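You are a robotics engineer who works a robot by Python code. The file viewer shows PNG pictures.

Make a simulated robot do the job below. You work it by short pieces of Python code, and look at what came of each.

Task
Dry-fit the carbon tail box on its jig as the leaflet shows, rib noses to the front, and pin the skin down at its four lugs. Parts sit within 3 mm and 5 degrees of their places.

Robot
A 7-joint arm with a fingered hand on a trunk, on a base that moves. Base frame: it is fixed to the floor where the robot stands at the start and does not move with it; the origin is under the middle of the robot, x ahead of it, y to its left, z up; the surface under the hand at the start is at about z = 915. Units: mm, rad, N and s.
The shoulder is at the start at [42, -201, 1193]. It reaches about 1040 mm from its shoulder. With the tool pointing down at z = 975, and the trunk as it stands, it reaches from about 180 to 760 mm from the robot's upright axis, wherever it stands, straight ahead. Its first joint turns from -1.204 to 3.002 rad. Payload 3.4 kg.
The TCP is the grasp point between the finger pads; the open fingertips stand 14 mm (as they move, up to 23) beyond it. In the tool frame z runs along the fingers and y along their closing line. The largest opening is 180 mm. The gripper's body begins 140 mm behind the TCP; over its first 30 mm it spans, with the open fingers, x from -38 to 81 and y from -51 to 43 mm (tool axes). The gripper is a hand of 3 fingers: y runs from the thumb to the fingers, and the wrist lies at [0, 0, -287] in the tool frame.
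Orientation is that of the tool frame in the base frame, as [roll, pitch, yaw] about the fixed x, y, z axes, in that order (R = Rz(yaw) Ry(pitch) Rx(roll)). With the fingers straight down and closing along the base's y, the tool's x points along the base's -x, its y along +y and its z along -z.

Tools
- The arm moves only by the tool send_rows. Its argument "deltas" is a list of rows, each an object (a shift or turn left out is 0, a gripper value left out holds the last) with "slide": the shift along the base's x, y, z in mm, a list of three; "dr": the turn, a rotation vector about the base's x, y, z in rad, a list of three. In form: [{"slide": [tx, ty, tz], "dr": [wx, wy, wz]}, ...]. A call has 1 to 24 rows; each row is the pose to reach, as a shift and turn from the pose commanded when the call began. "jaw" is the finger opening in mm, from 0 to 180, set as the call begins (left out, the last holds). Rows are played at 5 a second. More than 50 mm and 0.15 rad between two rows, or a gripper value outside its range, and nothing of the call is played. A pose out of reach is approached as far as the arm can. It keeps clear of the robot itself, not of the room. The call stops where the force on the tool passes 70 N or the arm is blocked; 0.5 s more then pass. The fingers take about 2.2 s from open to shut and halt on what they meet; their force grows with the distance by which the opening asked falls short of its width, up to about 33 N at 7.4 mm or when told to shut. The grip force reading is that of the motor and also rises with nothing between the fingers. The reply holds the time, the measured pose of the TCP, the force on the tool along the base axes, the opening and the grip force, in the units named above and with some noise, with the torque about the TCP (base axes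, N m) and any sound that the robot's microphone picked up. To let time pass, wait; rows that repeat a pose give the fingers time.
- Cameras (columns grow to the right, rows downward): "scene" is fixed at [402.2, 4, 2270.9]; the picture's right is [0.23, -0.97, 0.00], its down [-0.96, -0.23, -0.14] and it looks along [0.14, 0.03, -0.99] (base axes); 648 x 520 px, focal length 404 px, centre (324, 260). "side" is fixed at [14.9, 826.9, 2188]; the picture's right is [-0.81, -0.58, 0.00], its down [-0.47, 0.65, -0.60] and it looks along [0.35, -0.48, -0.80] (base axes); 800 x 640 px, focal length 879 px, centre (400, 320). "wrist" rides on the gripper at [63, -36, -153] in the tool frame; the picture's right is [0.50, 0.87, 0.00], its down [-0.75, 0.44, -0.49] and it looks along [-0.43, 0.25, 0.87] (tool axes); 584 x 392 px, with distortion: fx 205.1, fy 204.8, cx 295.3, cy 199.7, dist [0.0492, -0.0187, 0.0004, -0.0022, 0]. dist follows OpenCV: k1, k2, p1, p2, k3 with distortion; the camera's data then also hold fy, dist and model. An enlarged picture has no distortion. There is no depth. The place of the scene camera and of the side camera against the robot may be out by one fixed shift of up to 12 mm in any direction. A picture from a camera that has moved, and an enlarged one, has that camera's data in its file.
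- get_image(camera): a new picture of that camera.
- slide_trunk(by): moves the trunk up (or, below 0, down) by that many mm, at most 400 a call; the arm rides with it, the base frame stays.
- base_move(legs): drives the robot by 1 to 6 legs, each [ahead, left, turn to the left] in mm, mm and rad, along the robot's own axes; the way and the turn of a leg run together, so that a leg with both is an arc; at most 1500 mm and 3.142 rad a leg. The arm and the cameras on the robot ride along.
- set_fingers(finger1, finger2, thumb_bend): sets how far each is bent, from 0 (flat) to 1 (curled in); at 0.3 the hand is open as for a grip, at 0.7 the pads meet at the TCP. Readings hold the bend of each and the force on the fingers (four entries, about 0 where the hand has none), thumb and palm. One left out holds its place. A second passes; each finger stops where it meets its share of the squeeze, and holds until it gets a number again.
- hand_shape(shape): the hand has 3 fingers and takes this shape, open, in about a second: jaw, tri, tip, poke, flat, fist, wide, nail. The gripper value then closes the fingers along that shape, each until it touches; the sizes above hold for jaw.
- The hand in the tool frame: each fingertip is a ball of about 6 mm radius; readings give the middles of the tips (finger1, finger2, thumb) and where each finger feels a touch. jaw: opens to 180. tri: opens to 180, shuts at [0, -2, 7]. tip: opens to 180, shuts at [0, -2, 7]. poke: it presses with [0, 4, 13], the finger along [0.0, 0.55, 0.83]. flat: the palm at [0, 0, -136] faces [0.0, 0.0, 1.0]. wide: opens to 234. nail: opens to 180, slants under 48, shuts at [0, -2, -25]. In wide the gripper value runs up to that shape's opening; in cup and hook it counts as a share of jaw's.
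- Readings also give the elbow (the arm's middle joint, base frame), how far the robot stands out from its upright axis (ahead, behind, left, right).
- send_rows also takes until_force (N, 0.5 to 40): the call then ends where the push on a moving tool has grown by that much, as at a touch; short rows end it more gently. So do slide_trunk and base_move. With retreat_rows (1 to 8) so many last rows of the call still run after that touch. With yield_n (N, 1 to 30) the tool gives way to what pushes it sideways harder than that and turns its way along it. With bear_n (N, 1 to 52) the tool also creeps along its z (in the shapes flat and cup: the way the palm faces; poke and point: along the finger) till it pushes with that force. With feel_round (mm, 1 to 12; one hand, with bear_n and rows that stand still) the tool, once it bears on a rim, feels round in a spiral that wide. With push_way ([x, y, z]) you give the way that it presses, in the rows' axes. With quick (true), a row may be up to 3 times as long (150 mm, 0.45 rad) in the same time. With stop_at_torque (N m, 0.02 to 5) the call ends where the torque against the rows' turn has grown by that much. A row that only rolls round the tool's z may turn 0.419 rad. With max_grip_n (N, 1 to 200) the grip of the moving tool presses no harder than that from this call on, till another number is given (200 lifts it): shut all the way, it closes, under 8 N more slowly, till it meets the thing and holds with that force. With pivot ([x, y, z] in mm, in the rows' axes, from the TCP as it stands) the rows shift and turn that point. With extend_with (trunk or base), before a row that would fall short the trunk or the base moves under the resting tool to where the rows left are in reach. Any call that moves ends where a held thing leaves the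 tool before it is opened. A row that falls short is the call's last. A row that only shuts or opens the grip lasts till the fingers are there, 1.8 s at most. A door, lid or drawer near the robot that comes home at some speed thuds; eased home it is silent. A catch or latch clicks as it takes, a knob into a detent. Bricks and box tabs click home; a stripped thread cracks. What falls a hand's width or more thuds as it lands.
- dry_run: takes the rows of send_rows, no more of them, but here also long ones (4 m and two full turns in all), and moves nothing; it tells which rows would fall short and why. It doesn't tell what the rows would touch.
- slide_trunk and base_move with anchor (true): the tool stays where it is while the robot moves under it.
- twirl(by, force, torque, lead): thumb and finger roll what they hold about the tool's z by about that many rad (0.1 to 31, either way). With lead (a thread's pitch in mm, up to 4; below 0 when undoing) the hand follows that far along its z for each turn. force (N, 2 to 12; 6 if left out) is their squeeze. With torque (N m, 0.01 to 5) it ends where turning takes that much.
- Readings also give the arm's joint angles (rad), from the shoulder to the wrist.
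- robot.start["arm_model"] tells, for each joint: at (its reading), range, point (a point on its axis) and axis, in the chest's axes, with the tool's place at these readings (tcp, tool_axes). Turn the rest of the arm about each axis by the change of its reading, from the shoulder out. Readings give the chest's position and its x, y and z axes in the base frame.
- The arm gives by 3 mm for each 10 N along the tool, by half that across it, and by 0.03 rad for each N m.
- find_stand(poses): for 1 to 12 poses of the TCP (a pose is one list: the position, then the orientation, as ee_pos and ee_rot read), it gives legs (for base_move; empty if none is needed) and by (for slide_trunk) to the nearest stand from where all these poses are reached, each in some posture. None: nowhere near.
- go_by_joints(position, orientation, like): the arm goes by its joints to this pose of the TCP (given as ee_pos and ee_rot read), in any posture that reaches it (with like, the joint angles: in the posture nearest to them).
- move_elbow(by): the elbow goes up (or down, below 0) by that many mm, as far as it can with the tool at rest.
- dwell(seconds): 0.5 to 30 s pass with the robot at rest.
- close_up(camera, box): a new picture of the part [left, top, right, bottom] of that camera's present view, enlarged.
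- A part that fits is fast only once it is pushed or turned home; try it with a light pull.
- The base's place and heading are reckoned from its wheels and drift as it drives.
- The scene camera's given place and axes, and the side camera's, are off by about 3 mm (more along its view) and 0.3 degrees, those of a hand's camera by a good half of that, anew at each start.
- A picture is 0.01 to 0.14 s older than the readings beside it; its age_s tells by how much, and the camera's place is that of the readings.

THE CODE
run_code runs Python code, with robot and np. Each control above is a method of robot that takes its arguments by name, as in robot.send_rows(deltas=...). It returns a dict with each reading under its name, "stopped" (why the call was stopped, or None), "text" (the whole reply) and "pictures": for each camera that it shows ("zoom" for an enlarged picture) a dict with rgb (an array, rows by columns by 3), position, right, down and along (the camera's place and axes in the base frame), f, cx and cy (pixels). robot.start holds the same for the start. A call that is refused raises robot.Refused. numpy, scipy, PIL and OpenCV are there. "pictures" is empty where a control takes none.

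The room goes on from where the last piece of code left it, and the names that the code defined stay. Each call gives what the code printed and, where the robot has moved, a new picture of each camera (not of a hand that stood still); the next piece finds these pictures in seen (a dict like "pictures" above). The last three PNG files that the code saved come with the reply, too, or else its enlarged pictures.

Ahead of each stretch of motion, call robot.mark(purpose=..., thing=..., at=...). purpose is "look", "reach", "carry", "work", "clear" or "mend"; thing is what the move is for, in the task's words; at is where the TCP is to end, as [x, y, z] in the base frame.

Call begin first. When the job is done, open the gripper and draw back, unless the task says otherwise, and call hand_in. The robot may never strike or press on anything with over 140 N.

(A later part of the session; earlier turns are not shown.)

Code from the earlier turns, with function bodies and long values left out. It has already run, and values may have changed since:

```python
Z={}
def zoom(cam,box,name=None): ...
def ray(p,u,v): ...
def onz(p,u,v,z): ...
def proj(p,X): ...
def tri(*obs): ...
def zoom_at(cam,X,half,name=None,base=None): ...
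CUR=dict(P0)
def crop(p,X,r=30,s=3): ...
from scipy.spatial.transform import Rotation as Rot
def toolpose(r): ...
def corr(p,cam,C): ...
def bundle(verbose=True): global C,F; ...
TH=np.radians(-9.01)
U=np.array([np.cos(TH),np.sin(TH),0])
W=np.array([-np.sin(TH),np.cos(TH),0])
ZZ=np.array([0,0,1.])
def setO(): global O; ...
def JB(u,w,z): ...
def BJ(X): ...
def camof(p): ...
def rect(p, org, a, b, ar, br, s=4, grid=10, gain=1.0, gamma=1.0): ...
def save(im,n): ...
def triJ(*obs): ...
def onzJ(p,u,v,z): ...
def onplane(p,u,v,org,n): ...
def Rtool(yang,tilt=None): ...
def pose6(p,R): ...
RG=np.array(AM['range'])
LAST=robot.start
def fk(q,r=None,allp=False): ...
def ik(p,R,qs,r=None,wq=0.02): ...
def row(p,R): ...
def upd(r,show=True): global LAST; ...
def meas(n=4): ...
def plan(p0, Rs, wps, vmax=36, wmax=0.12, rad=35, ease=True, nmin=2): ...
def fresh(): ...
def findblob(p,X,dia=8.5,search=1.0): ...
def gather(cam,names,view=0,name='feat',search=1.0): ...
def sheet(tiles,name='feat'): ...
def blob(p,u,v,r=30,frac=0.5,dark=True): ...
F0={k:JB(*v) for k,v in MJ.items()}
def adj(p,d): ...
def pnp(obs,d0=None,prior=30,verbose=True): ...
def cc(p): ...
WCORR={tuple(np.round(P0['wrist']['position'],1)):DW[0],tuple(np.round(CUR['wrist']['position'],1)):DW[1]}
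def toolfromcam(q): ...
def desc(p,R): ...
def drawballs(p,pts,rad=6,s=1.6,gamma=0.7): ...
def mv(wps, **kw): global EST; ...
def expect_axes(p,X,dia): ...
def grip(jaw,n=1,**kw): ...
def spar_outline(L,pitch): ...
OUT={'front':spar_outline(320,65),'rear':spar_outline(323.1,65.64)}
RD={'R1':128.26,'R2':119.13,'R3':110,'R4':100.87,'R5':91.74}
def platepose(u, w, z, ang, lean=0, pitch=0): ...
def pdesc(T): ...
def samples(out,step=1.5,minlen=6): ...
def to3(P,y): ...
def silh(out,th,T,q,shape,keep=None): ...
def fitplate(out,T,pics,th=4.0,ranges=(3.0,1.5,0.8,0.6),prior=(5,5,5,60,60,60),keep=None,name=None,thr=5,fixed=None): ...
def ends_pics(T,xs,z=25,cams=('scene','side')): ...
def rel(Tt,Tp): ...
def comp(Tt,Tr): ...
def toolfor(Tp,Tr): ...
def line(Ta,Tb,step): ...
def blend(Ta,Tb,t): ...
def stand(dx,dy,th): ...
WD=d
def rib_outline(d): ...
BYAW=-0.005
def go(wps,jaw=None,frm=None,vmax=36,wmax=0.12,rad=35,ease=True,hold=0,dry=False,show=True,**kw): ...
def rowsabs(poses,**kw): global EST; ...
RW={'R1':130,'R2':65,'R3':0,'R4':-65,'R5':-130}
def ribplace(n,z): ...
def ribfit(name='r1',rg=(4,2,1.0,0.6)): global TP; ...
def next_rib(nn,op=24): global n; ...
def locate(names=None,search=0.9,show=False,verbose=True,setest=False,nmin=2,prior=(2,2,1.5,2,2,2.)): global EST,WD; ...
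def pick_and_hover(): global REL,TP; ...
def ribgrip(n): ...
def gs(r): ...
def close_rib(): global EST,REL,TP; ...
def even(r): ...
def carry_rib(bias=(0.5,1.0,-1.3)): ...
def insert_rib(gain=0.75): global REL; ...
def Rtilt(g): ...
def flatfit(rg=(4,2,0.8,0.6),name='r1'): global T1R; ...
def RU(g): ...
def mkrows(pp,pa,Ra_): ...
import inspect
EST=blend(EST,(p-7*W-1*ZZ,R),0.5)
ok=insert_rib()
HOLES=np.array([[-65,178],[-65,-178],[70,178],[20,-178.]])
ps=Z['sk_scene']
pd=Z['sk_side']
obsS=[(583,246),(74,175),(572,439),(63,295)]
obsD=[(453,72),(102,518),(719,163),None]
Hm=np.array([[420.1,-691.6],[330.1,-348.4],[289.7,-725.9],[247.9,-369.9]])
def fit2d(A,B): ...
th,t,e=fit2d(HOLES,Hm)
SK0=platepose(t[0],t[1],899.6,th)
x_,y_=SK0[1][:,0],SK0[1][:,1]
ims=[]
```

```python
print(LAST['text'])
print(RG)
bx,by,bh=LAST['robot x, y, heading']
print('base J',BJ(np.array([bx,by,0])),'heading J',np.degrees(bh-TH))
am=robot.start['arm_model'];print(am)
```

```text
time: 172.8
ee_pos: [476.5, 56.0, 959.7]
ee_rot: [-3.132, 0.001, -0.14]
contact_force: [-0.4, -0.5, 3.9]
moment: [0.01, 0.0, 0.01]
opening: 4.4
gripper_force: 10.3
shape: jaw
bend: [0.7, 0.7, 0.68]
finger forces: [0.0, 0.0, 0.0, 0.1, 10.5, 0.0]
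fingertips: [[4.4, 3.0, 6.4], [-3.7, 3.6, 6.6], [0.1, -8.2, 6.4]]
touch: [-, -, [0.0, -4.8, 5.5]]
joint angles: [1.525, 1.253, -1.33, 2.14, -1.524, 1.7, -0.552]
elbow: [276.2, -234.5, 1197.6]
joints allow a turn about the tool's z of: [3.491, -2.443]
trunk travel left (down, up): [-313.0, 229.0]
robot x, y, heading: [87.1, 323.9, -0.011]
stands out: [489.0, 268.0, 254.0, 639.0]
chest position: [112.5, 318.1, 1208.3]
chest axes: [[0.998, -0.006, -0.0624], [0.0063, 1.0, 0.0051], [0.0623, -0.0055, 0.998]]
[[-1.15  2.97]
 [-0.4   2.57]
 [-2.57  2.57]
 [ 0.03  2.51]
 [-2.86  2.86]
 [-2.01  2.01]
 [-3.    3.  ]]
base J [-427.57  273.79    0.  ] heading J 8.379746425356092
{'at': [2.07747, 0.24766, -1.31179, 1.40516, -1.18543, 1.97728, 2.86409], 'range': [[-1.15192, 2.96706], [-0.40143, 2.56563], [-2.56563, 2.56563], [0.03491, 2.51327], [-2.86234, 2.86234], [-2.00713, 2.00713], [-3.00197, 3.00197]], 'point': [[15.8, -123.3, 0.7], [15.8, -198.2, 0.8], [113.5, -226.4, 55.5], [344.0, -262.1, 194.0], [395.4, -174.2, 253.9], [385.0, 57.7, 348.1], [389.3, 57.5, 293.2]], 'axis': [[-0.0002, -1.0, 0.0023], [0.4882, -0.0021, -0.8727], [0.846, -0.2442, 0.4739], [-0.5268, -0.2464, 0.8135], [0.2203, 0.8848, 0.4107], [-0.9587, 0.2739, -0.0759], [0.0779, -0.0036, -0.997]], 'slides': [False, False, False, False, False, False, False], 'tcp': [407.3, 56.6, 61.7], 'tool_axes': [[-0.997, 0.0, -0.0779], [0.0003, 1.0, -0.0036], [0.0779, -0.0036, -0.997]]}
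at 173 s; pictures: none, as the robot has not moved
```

```python
p=zoom('scene',[150,270,450,510],'fl')
im=rect(p,JB(0,0,60),W,U,(700,-700),(100,-800),s=0.9,grid=100,gamma=0.7);save(im,'a')
zoom('side',[400,480,600,640],'b')
def standJ(u,w,hd):
    # virtual reading for the base at J(u,w), heading hd (deg, J)
    bx,by,bh=LAST['robot x, y, heading'];X=JB(u,w,0);th=np.radians(hd)+TH-bh
    Rz=Rot.from_rotvec([0,0,th]).as_matrix();r=dict(LAST)
    r['chest position']=Rz@(np.array(LAST['chest position'])-[bx,by,0])+X;r['chest axes']=np.array(LAST['chest axes'])@Rz.T;return r
def RY(deg): return Rtool(TH+np.radians(deg))
qn=np.array(LAST['joint angles'])
tg={'pick':(JB(323,-540,919),RY(194.7)),'pickup':(JB(323,-540,1010),RY(194.7)),'place':(JB(-11,7,984),RY(360)),'FR':(JB(-65,-178,995),RY(270)),'FL':(JB(-65,178,995),RY(270)),'pin455':(JB(200,455,950),RY(270))}
for st in [(-428,-150,8),(-428,-250,8),(-428,-300,8),(-400,-200,15),(-400,-100,20),(-400,-50,30),(-420,0,45)]:
    r=standJ(*st);print(st,'shoulder',BJ(fk(qn,r,True)[1]))
    for k,T_ in tg.items():
        q,e=ik(*T_,qn if k!='pick' and k!='pickup' else np.array([1.7,0.8,-1.5,0.8,-1.5,1.6,0]),r);print('   ',k,q.round(2),round(e,1))
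```

```text
(-428, -150, 8) shoulder [-357.9  -345.8  1207.11]
    pick [ 1.63  0.8  -1.57  0.61 -1.57  1.57 -0.31] 0.0
    pickup [ 1.78  0.77 -1.58  0.55 -1.6   1.71 -0.33] 0.0
    place [ 1.63  0.22 -1.41  1.66 -1.55  1.73 -1.56] 0.0
    FR [ 1.65  0.71 -1.37  2.17 -1.44  1.74  0.04] 0.0
    FL [ 1.68 -0.24 -1.43  1.23 -1.56  1.71  0.05] 0.0
    pin455 [ 1.59 -0.4  -1.59  0.52 -1.51  0.94 -0.52] 159.4
(-428, -250, 8) shoulder [-357.9  -445.8  1207.11]
    pick [ 1.63  0.74 -1.57  0.77 -1.57  1.57 -0.08] 0.0
    pickup [ 1.76  0.72 -1.57  0.72 -1.58  1.71 -0.1 ] 0.0
    place [ 1.65 -0.04 -1.43  1.36 -1.58  1.71 -1.6 ] 0.0
    FR [ 1.66  0.42 -1.4   1.98 -1.47  1.73  0.15] 0.0
    FL [ 1.83 -0.4  -1.62  0.97 -1.34  1.48 -0.07] 23.4
    pin455 [ 1.54 -0.4  -1.58  0.58 -1.54  0.74 -0.49] 222.8
(-428, -300, 8) shoulder [-357.9  -495.8  1207.11]
    pick [ 1.63  0.68 -1.57  0.8  -1.57  1.57  0.01] 0.0
    pickup [ 1.76  0.66 -1.56  0.76 -1.57  1.71 -0.01] 0.0
    place [ 1.67 -0.17 -1.44  1.18 -1.59  1.7  -1.64] 0.0
    FR [ 1.67  0.28 -1.41  1.87 -1.49  1.72  0.17] 0.0
    FL [ 1.81 -0.4  -1.62  0.96 -1.34  1.36 -0.07] 52.1
    pin455 [ 1.51 -0.4  -1.58  0.6  -1.54  0.66 -0.49] 257.3
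(-400, -200, 15) shoulder [-306.56 -385.79 1207.11]
    pick [ 1.63  1.08 -1.57  1.01 -1.57  1.57 -0.06] 0.0
    pickup [ 1.78  1.06 -1.55  0.98 -1.6   1.74 -0.07] 0.0
    place [ 1.63  0.22 -1.41  1.67 -1.55  1.73 -1.42] 0.0
    FR [ 1.67  0.67 -1.39  2.22 -1.42  1.72  0.26] 0.0
    FL [ 1.69 -0.25 -1.43  1.17 -1.57  1.71  0.12] 0.0
    pin455 [ 1.6  -0.4  -1.6   0.44 -1.5   0.95 -0.49] 156.4
(-400, -100, 20) shoulder [-290.72 -276.94 1207.11]
    pick [ 1.63  1.28 -1.57  0.9  -1.57  1.57 -0.28] 0.0
    pickup [ 1.81  1.25 -1.54  0.86 -1.66  1.76 -0.3 ] 0.0
    place [ 1.6   0.57 -1.37  1.98 -1.51  1.75 -1.37] 0.0
    FR [ 1.64  1.12 -1.32  2.43 -1.37  1.74  0.11] 0.0
    FL [ 1.67  0.09 -1.42  1.61 -1.53  1.72  0.3 ] 0.0
    pin455 [ 1.66 -0.4  -1.72  0.24 -1.37  1.23 -0.59] 83.9
(-400, -50, 30) shoulder [-261.65 -205.28 1207.11]
    pick [ 1.63  1.55 -1.57  0.86 -1.57  1.57 -0.42] 0.0
    pickup [ 1.82  1.52 -1.44  0.83 -1.79  1.81 -0.44] 0.0
    place [ 1.57  0.92 -1.31  2.2  -1.47  1.76 -1.33] 0.0
    FR [ 1.58  1.59 -1.24  2.51 -1.3   1.75 -0.09] 10.5
    FL [ 1.66  0.4  -1.41  1.87 -1.49  1.73  0.44] 0.0
    pin455 [ 1.61 -0.33 -0.28  0.12 -2.86  1.52 -0.68] 35.3
(-420, 0, 45) shoulder [-246.18 -114.18 1207.11]
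    pick [ 1.63  1.8  -1.57  0.58 -1.58  1.57 -0.69] 0.0
    pickup [ 1.48  1.76 -1.03  0.54 -1.9   1.79 -0.72] 0.0
    place [ 1.56  1.48 -1.28  2.39 -1.42  1.73 -1.44] 0.0
    FR [ 2.01  2.26 -1.47  2.51 -1.33  2.01 -0.47] 13.9
    FL [ 1.65  0.85 -1.37  2.15 -1.45  1.74  0.52] 0.0
    pin455 [ 1.64  0.19 -1.44  0.45 -1.69  1.64 -0.52] 0.0
at 173 s; pictures: fl.png, a.png, b.png
```

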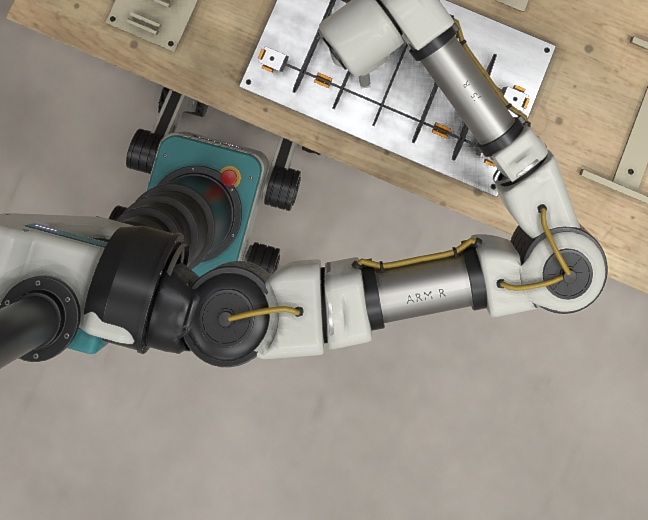

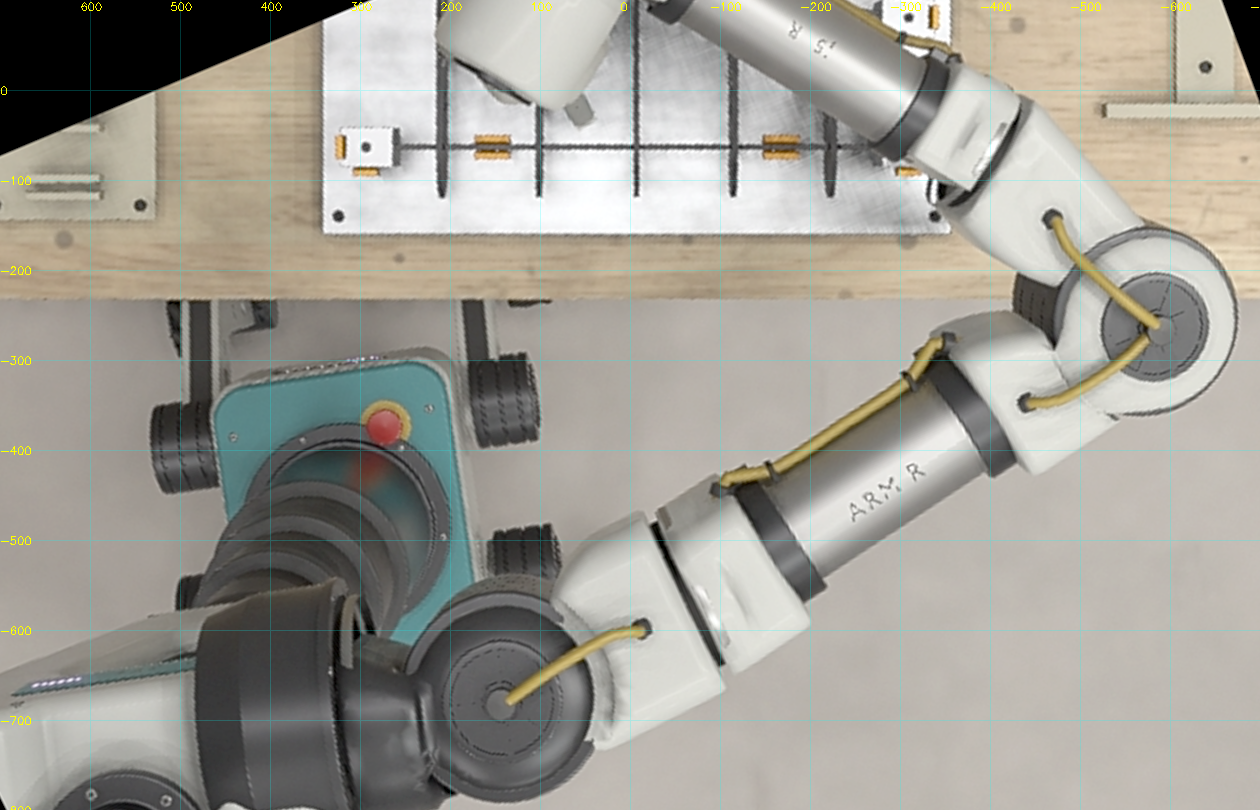

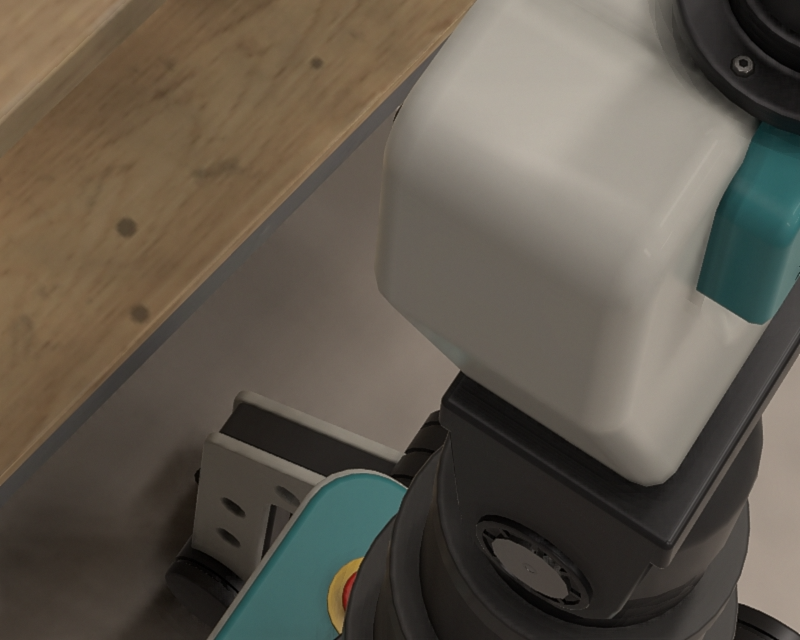

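```python
print({k:BJ(v).round(1).tolist() for k,v in F0.items()})
robot.mark(purpose='clear',thing='rib R2',at=[float(v) for v in EST[0]+[0,0,80]])
grip(22)
up=EST[0].copy();up[2]=1040
r=mv([(up,None)],vmax=38)
before=toolpose(LAST);e0=EST
hd=LAST['robot x, y, heading'][2]+BYAW-TH
dw=-470.;du=3.
leg=[du*np.cos(hd)+dw*np.sin(hd),-du*np.sin(hd)+dw*np.cos(hd),0.]
print(leg)
robot.mark(purpose='reach',thing='skin',at=[float(v) for v in JB(323,-540,919)])
r=robot.base_move(legs=[[float(v) for v in leg]]);upd(r)
after=toolpose(r);EST=(e0[0]+Rot.from_rotvec([0,0,BYAW]).apply(after[0]-before[0]),after[1]@before[1].T@e0[1])
print(desc(*EST),r['robot x, y, heading'])
```

```text
{'jsFL': [-112.0, 203.0, 915.3], 'jsFR': [-112.0, -203.0, 915.3], 'jsRL': [112.0, 203.0, 915.3], 'jsRR': [112.0, -203.0, 915.3], 'pFL': [-65.0, 178.0, 964.4], 'pFR': [-65.0, -178.0, 964.4], 'pRL': [70.0, 178.0, 964.4], 'pRR': [20.0, -178.0, 964.4], 'prH': [200.0, 355.0, 926.8], 'prL': [200.0, 477.0, 906.2], 'prR': [200.0, 283.0, 906.2], 'rrFL': [-105.0, 440.0, 906.2], 'rrFR': [-105.0, 340.0, 906.2], 'rrRL': [105.0, 440.0, 906.2], 'rrRR': [105.0, 340.0, 906.2], 'stA': [150.0, -390.0, 906.2], 'stB': [-10.0, -390.0, 906.2], 'srL': [200.0, 140.0, 906.2], 'srR': [200.0, -140.0, 906.2]}
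t 174.9 stop None | tcpJ [ -1.03  68.35 958.6 ] yawJ -88.95 tilt(u,w) mrad [-1.17  9.57] | F [0.1, -0.2, 0.4] M [0.01, 0.0, 0.0] | open 23.7 gf 0.1
tips [[14.6, 9.2, 7.0], [-14.2, 8.4, 6.9], [-0.1, -17.3, 7.2]] ff [0.0, 0.0, 0.1, 0.0, 0.1, 0.0]
[]
t 176.4 stop None | tcpJ [  -1.37   69.21 1038.8 ] yawJ -88.95 tilt(u,w) mrad [0.82 9.61] | F [1.3, -0.2, 0.8] M [-0.01, -0.01, 0.01] | open 23.7 gf 0.2
[np.float64(-63.19878210380372), np.float64(-465.7412521353417), 0.0]
t 179.5 stop None | tcpJ [  10.26 -393.68 1040.3 ] yawJ -88.21 tilt(u,w) mrad [1.79 6.65] | F [0.0, 1.0, 0.6] M [0.0, -0.01, -0.01] | open 23.7 gf 0.0
J [   7.4  -401.07 1041.5 ] yaw -88.67 tilt [9.18 5.27] [27.5, -143.9, 0.006]
at 179 s; pictures: scene, wrist, side
```

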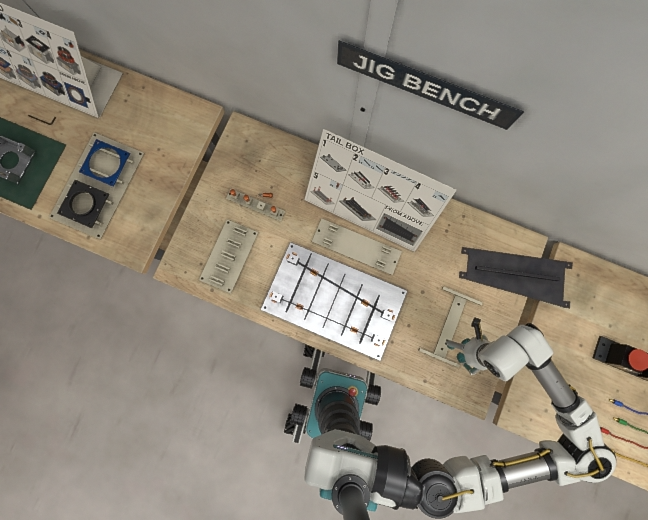

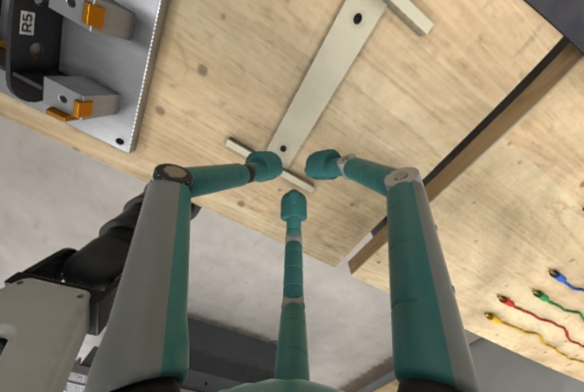

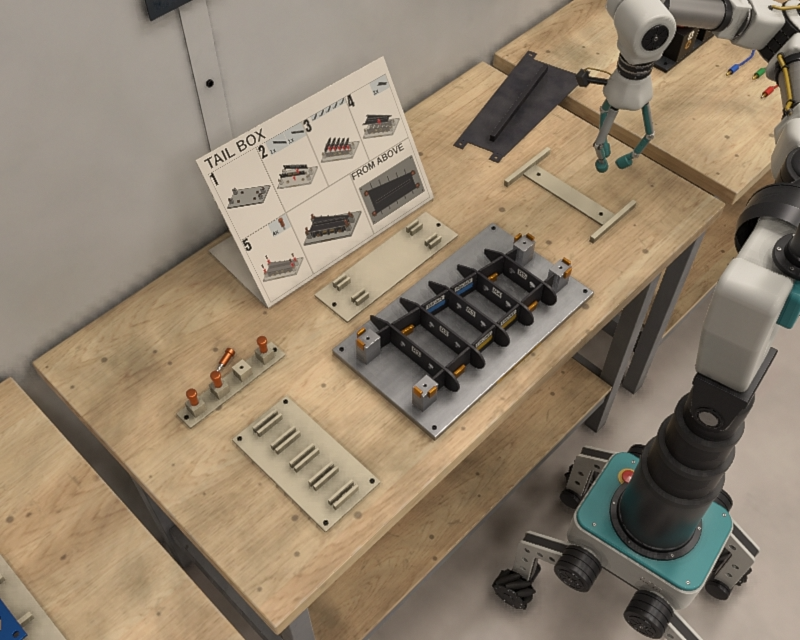

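```python
print('WD',WD)
fresh()
g,t=gather('wrist',list(F0),0,search=1.5)
print(list(g));sheet(t)
for k in ['R1','R2','R3','R4','R5']:
    T_=ribplace(k,914.3);print(k,'target u %.1f w %.0f:'%(-65+RD[k]/2,RW[k]),end=' ')
    fitplate(OUT[k],T_,ends_pics(T_,(0,)),ranges=(2,1.0,0.6))
zoom('side',[325,215,605,440],'b')
```

```text
WD [-0.27 -7.8   1.68 -0.04  0.66 -4.92]
['jsFR', 'pFR', 'pRR', 'stA', 'stB']
R1 target u -0.9 w 130: J [ -1.58 130.37 914.43] ang 179.99  lean -0.06 pitch -0.05 deg n [288, 220] med 0.34 sd [0.13 0.07 0.13 1.7  1.94 0.79]
R2 target u -5.4 w 65: J [ -5.63  65.34 914.35] ang 180.00  lean -0.06 pitch 0.01 deg n [277, 208] med 0.33 sd [0.15 0.08 0.13 1.73 2.1  0.92]
R3 target u -10.0 w 0: J [-10.05   0.47 914.54] ang -179.86  lean 0.30 pitch -0.10 deg n [540, 194] med 0.35 sd [0.15 0.07 0.12 1.69 2.07 0.74]
R4 target u -14.6 w -65: J [-14.82 -64.41 914.54] ang 179.90  lean 0.17 pitch -0.07 deg n [258, 178] med 0.19 sd [0.13 0.08 0.13 1.78 2.38 1.12]
R5 target u -19.1 w -130: J [ -19.47 -129.12  914.43] ang 180.00  lean 0.07 pitch -0.02 deg n [243, 173] med 0.19 sd [0.12 0.09 0.14 1.91 2.69 1.32]
at 179 s; pictures: feat.png, b.png
```

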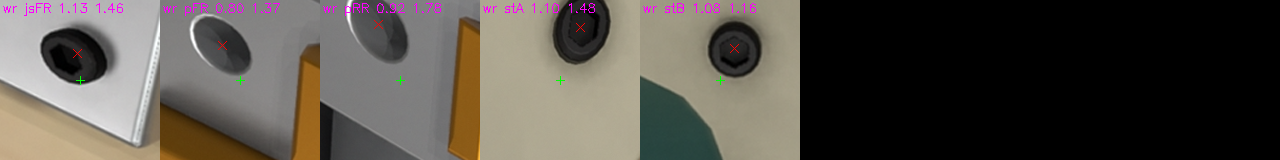

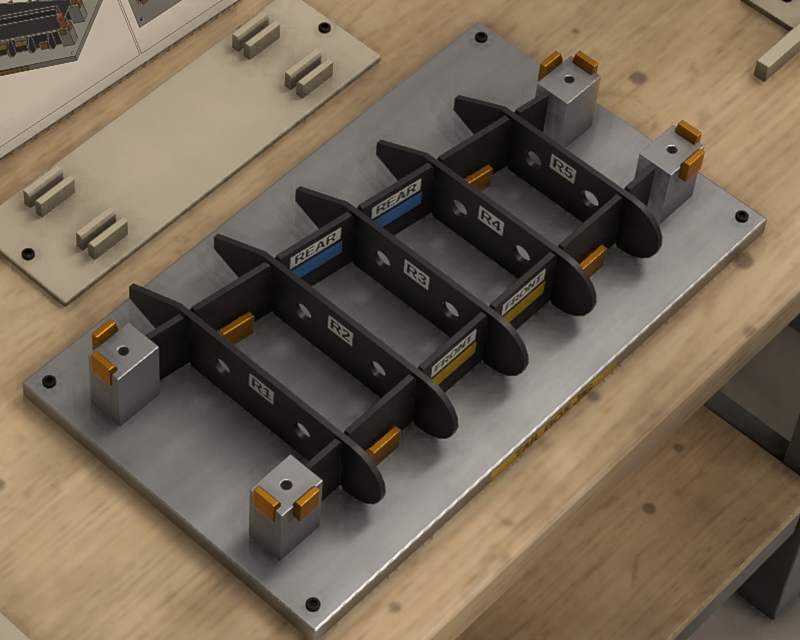

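```python
good=[g[k] for k in ('jsFR','stA','stB','pFR')]
for o in good:o[5]=4
d=pnp(good,WD,prior=np.array([10,10,3,3,3,20]));WD=d
g,t=gather('wrist',list(F0),0,search=0.9);sheet(t)
good=list(g.values())
for o in good:o[5]=1.5
d=pnp(good,WD,prior=np.array([10,10,3,3,3,20]));WD=d
WCORR[tuple(np.round(CUR['wrist']['position'],1))]=d
T=toolfromcam(cc(CUR['wrist']));print(desc(*T),'|',desc(*EST),'|',desc(*toolpose(LAST)))
```

```text
d [ -6.67  -7.93  -0.48  -0.22   1.01 -10.82] sd [0.99 1.02 0.78 2.9  2.92 2.34] 
  res {'jsFR': (-1.2, 1.0), 'stA': (-0.5, 0.1), 'stB': (0.1, 0.1), 'pFR': (1.3, -1.1)}
d [ -6.27  -7.91  -0.68  -0.29   2.36 -10.69] sd [0.84 0.81 0.41 2.55 2.69 1.02] 
  res {'jsFR': (-1.3, 1.0), 'pFR': (1.0, -0.7), 'stA': (-0.0, -0.2), 'stB': (-0.0, 0.3)}
J [   6.05 -399.74 1039.02] yaw -88.81 tilt [0.44 7.85] | J [   7.4  -401.07 1041.5 ] yaw -88.67 tilt [9.18 5.27] | J [  10.26 -393.68 1040.3 ] yaw -88.21 tilt [1.79 6.65]
at 179 s; pictures: feat.png
```

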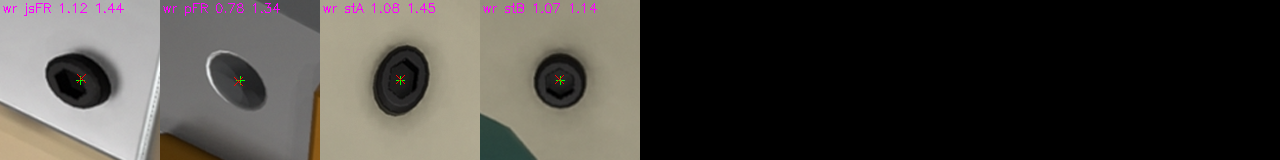

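```python
BYAW=-0.010;EST=T
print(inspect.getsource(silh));print(OUT['R5'][:6],len(OUT['R5']))
o=np.array(OUT['R5']);print('area sign',(o[:,0]*np.roll(o[:,1],-1)-o[:,1]*np.roll(o[:,0],-1)).sum())
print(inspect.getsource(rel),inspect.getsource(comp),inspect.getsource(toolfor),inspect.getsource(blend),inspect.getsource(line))
```

```text
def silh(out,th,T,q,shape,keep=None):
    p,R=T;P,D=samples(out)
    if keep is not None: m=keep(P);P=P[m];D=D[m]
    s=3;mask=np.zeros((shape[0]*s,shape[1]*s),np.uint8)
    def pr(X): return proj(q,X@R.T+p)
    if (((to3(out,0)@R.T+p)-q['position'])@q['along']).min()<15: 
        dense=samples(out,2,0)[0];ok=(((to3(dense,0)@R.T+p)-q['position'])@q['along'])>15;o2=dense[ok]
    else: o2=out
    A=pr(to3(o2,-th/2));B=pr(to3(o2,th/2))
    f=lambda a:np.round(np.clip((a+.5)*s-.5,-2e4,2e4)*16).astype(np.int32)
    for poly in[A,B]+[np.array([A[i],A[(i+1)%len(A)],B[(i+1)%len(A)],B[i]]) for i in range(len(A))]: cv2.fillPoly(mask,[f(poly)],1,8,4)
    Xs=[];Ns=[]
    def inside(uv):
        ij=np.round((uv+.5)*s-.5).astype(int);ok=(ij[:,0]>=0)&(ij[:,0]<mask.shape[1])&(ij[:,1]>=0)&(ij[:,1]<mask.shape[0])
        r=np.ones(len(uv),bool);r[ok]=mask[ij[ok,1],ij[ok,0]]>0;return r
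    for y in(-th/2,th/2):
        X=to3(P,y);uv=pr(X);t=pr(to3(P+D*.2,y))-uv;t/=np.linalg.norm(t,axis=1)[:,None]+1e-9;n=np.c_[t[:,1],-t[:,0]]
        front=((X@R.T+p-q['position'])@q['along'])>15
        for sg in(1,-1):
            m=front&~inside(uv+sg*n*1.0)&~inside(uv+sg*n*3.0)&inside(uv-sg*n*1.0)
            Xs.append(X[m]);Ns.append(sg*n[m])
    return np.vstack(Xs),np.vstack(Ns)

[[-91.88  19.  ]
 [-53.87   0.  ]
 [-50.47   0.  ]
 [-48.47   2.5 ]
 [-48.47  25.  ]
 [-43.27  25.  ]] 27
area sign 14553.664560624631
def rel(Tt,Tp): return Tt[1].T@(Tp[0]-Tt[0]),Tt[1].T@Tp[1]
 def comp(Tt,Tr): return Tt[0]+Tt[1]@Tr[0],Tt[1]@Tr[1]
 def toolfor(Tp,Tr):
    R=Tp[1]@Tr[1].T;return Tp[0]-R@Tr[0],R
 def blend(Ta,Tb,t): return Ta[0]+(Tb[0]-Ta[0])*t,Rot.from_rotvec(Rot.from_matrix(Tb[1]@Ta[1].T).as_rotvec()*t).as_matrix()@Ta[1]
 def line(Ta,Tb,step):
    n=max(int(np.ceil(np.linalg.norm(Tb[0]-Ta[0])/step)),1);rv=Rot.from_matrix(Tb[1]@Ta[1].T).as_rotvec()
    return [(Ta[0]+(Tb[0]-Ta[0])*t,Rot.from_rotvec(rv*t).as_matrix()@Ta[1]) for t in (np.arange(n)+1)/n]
at 179 s; pictures: none, as the robot has not moved
```

```python
SKO=np.array([(-77,190),(-53,190),(-53,166),(58,166),(58,190),(82,190),(82,166),(80.3,166),(33.7,-166),(32,-166),(32,-190),(8,-190),(8,-166),(-53,-166),(-53,-190),(-77,-190)],float)
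SKTH=2.5
S2P=(np.array([0,0,SKTH/2]),np.c_[[1,0,0],[0,0,-1],[0,1,0]].astype(float))
def inv(T): return -T[1].T@T[0],T[1].T
def sdesc(T):
    p,R=T;x=R[:,0];c=[BJ(p+R@[h[0],h[1],0]).round(1).tolist() for h in HOLES]
    return 'skin J %s ang %.2f deg | holes FL %s FR %s RL %s RR %s'%(BJ(p),np.degrees(np.arctan2(x@W,x@U)),*c)
def skinpics(T,cams=('scene','side')):
    return [zoom_at(c,T[0]+T[1]@[-5,y,0],{'scene':54,'side':66}[c]) for c in cams for y in (130,-130)]
def skinfit(T,ranges=(3,1.5,0.8,0.6),name='s1',prior=(6,6,6,60,60,60),pics=None):
    import io,contextlib
    with contextlib.redirect_stdout(io.StringIO()) as f:
        P=fitplate(SKO,comp(T,S2P),pics or skinpics(T),th=SKTH,ranges=ranges,prior=prior,name=name)
    print(f.getvalue().split('deg')[-1].strip())
    T=comp(P,inv(S2P));print(sdesc(T));return T
SK=skinfit(SK0)
GREL=(np.array([-11+3.5,7.,18.7]),np.c_[[0,1,0],[1,0,0],[0,0,-1]].astype(float))  # tool in skin frame: y along +u
SKf=platepose(*BJ(SK[0])[:2],899.6,np.arctan2(SK[1][:,0]@W,SK[1][:,0]@U))
Tg=comp(SKf,GREL);print(desc(*Tg),np.linalg.det(Tg[1]))
mv([(Tg[0]+[0,0,100],Tg[1]),(Tg[0]+[0,0,22],None)],rad=50,dry=True)
print(ik(*Tg,np.array([1.7,0.8,-1.5,0.8,-1.5,1.6,0])))
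```

```text
n [585, 474, 382, 393] med 0.26 sd [0.04 0.11 0.1  0.36 0.27 0.81]
skin J [ 313.24 -537.4   899.58] ang -165.30 deg | holes FL [421.3, -693.1, 899.2] FR [330.9, -348.7, 899.6] RL [290.7, -727.3, 899.6] RR [248.7, -370.3, 899.9]
J [ 322.27 -542.27  918.3 ] yaw -165.30 tilt [0. 0.] 0.9999999999999999
16 rows: every row is in reach

(array([ 1.63,  0.86, -1.57,  0.8 , -1.57,  1.57, -0.15]), np.float64(3.78217692132512e-05))
at 179 s; pictures: scene, wrist, side, s1.png
```

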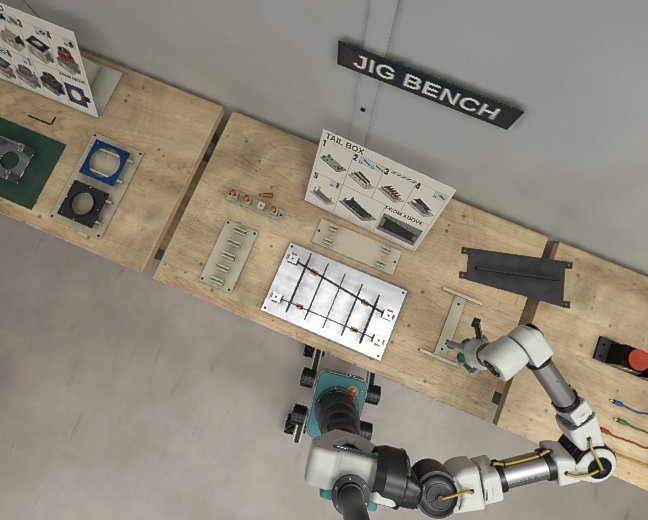

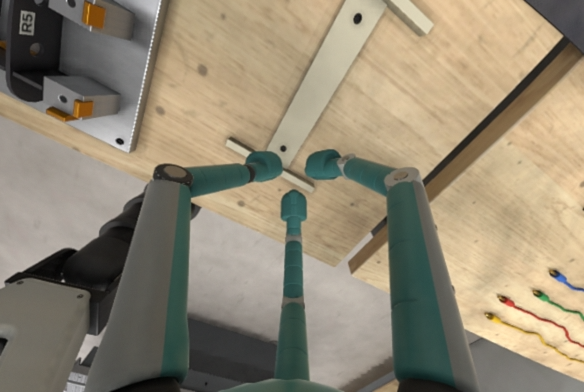

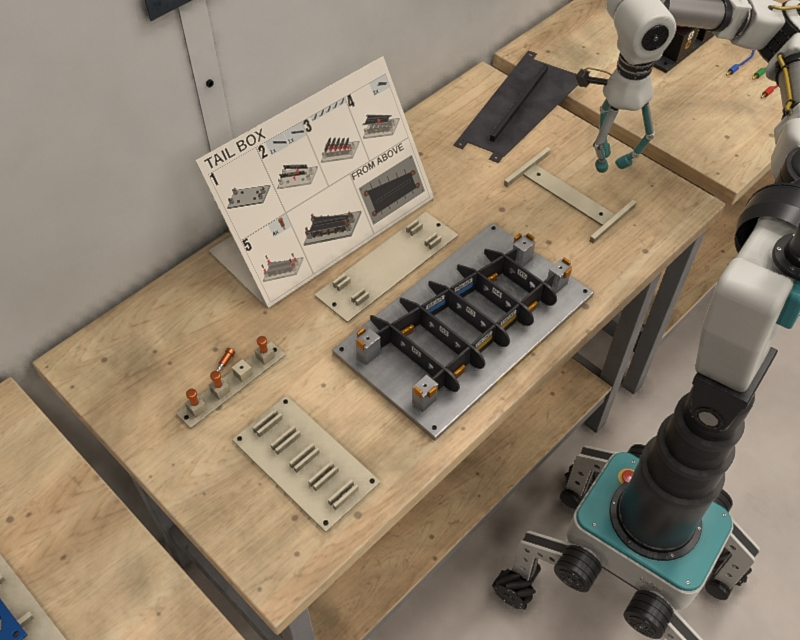

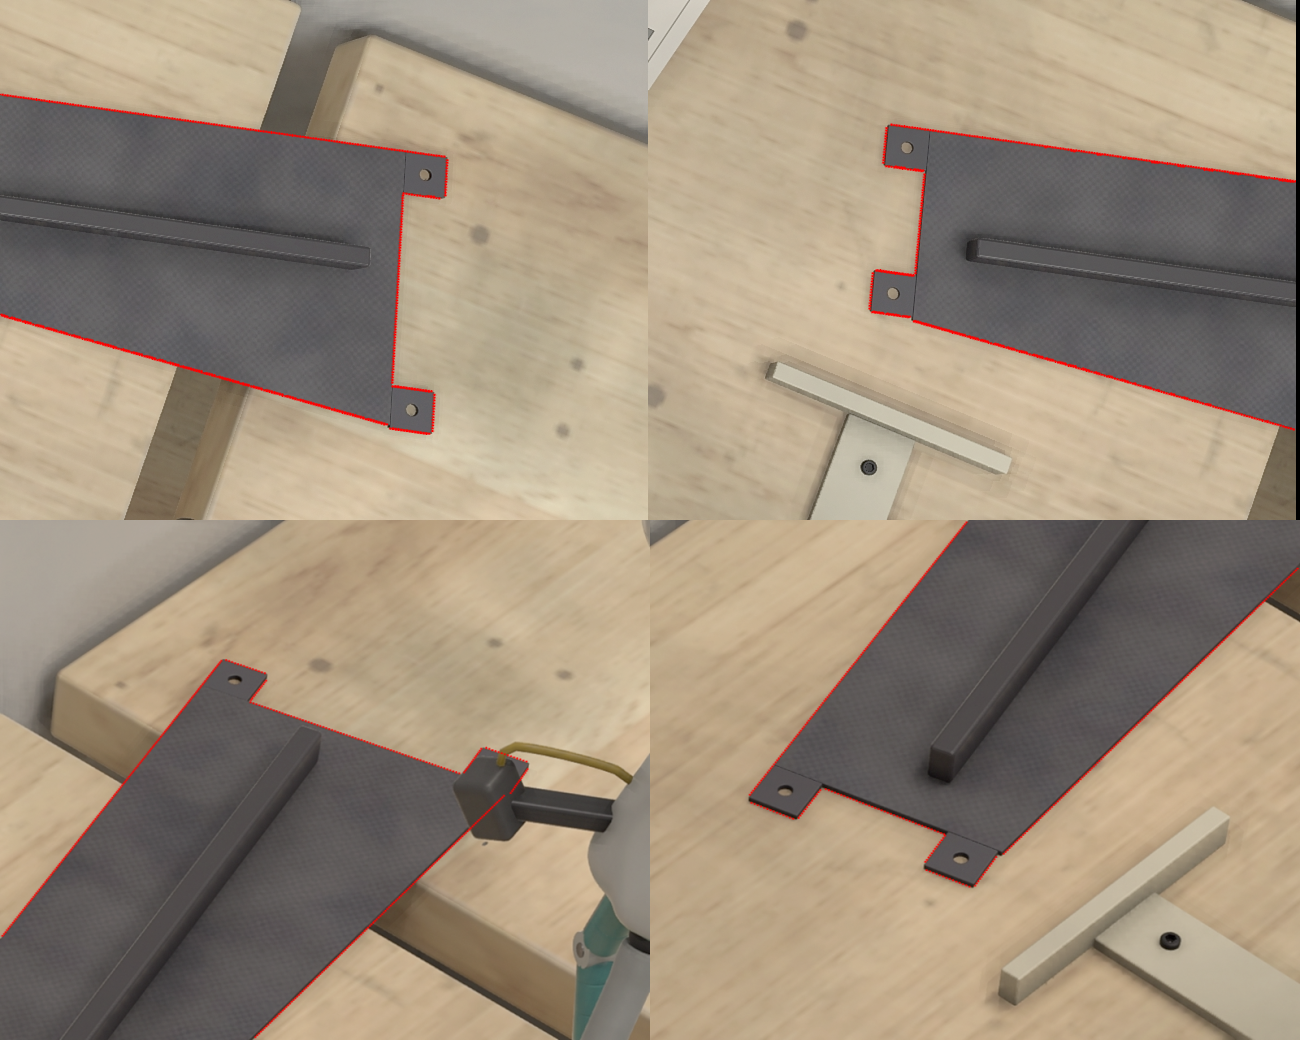

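```python
GREL=(np.array([-6.7,7.,18.7]),GREL[1]);Tg=comp(SKf,GREL)
robot.mark(purpose='reach',thing='skin',at=[float(v) for v in Tg[0]])
r=mv([(Tg[0]+[0,0,85],Tg[1]),(Tg[0]+[0,0,20],None)],rad=50,jaw=34,vmax=38)
fresh()
pw=CUR['wrist']
# skin pose as the wrist camera sees it
pics=[zoom_at('wrist',SK[0]+SK[1]@[x,y,0],80) for x,y in ((-65,170),(70,170),(-65,-170),(20,-170),(-70,60),(55,0))]
SKw=skinfit(SK,ranges=(5,3,1.5,0.8),pics=pics,prior=(6,6,3,5,5,10))
print(desc(*toolfromcam(cc(pw))),'| est',desc(*EST))
print('tool in skin frame',rel(SKw,toolfromcam(cc(pw))))
```

```text
t 183.6 stop None | tcpJ [ 328.92 -536.84  939.7 ] yawJ -164.58 tilt(u,w) mrad [-0.57 -0.16] | F [0.0, 0.3, 0.4] M [0.02, -0.03, 0.04] | open 35.9 gf 0.0
n [5, 102, 159, 170, 56, 71] med 0.22 sd [0.05 0.06 0.09 0.64 0.31 2.03]
skin J [ 317.19 -536.97  898.73] ang -165.43 deg | holes FL [424.9, -692.9, 899.2] FR [335.3, -348.3, 898.6] RL [294.2, -726.9, 898.9] RR [253.1, -369.7, 898.3]
J [ 324.66 -545.14  938.09] yaw -165.31 tilt [-1.07 -1.62] | est J [ 321.5  -542.47  938.3 ] yaw -165.30 tilt [0. 0.]
tool in skin frame (array([-5.27,  9.86, 39.33]), array([[-0.,  1.,  0.],
       [ 1.,  0., -0.],
       [-0.,  0., -1.]]))
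at 184 s; pictures: scene, wrist, side, s1.png
```

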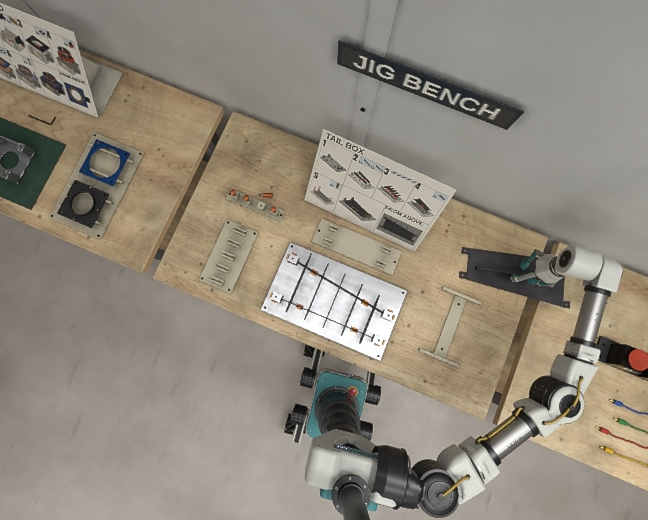

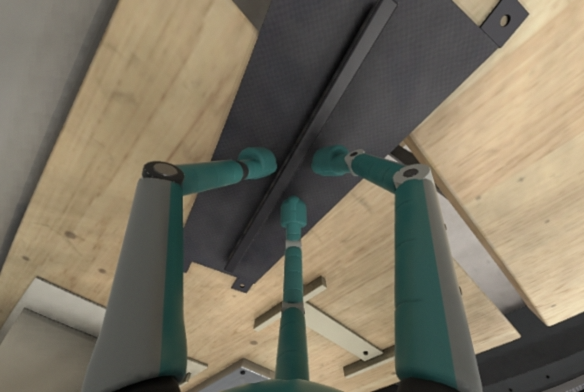

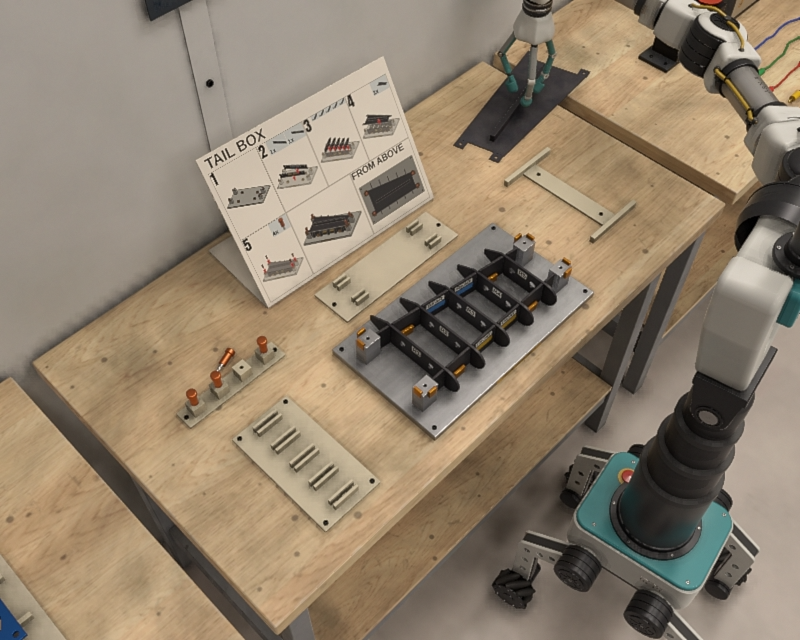

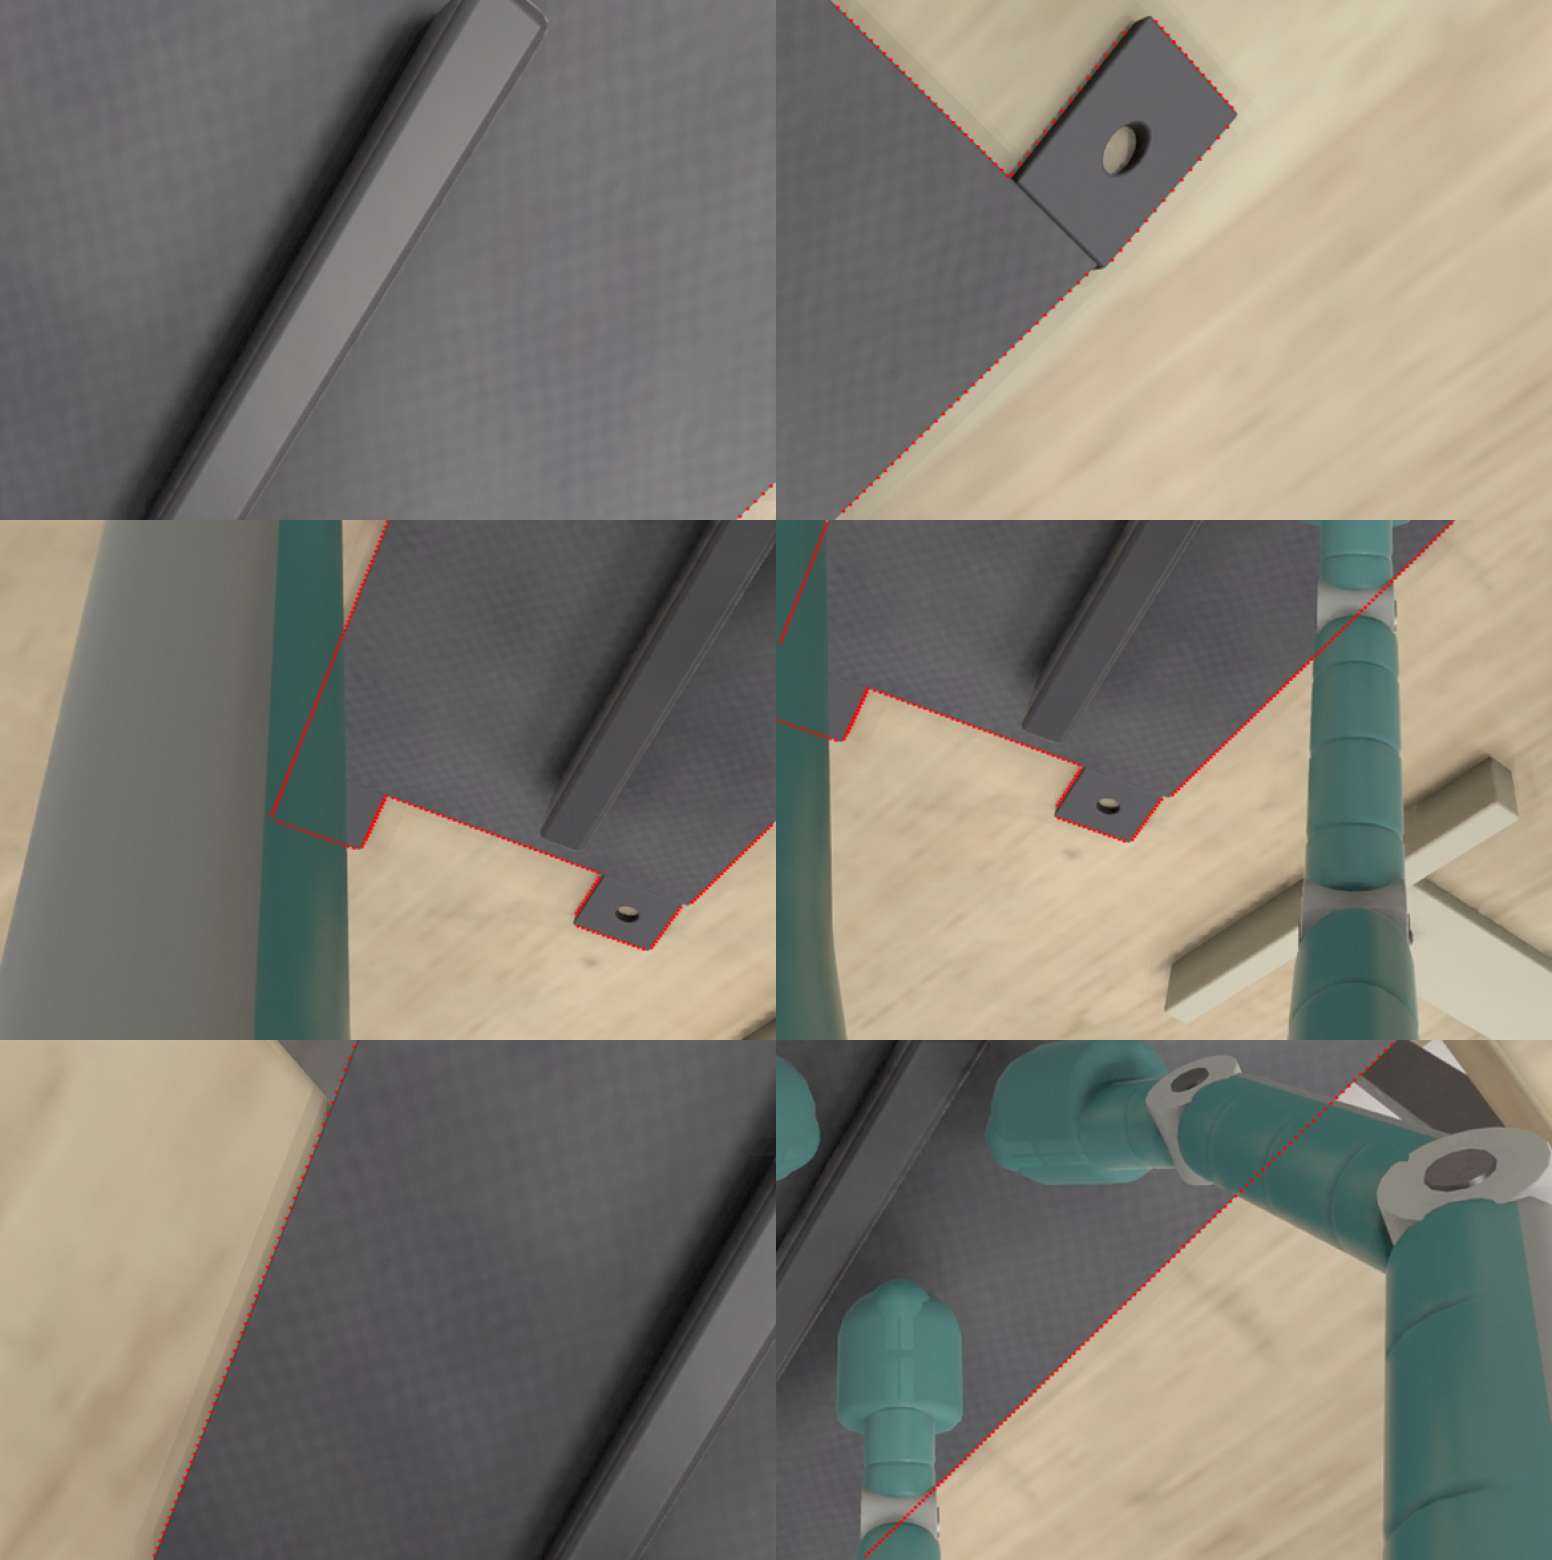

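```python
RELw=rel(SKw,toolfromcam(cc(pw)))
EST=blend(EST,comp(SKf,RELw),0.8)
r=rowsabs(line(EST,Tg,4.2),until_force=4);gs(r)
def wristskin(Tguess,ranges=(5,3,1.5,0.8),name=None,prior=(6,6,3,5,5,10)):
    CUR['wrist']=robot.get_image(camera='wrist')['pictures']['wrist']
    pics=[zoom_at('wrist',Tguess[0]+Tguess[1]@[x,y,0],80) for x,y in ((70,170),(20,-170),(-70,60),(55,0))]
    S=skinfit(Tguess,ranges=ranges,pics=pics,prior=prior,name=name)
    R_=rel(S,toolfromcam(cc(CUR['wrist'])));print('tool in skin',R_[0],np.degrees(Rot.from_matrix(R_[1]@GREL[1].T).as_rotvec()));return S,R_
SKw,RELw=wristskin(SKw)
zoom_at('side',Tg[0],50,'a');zoom('wrist',[215,115,375,235],'b')
```

```text
t 185.0 stop None | tcpJ [ 329.35 -533.84  918.9 ] yawJ -164.47 tilt(u,w) mrad [-2.5  -0.69] | F [-0.5, 0.8, 0.5] M [-0.04, 0.02, 0.01] | open 35.9 gf 0.1
t 185.0 open 35.9 gf 0.1 tips [[20.7, 12.1, 6.3], [-21.0, 11.0, 7.2], [0.2, -22.9, 6.7]] ff [0.0, 0.1, 0.1, 0.0, 0.0, 0.1] touch None F [-0.5, 0.8, 0.5]
n [83, 145, 49, 71] med 0.17 sd [0.06 0.07 0.11 0.78 0.47 2.5 ]
skin J [ 317.79 -536.54  898.29] ang -165.36 deg | holes FL [425.7, -692.3, 898.8] FR [335.7, -347.9, 898.1] RL [295.1, -726.5, 898.4] RR [253.4, -369.4, 897.9]
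tool in skin [-6.56  7.91 18.49] [-0.03 -0.31  0.17]
at 185 s; pictures: scene, wrist, side, a.png, b.png
```

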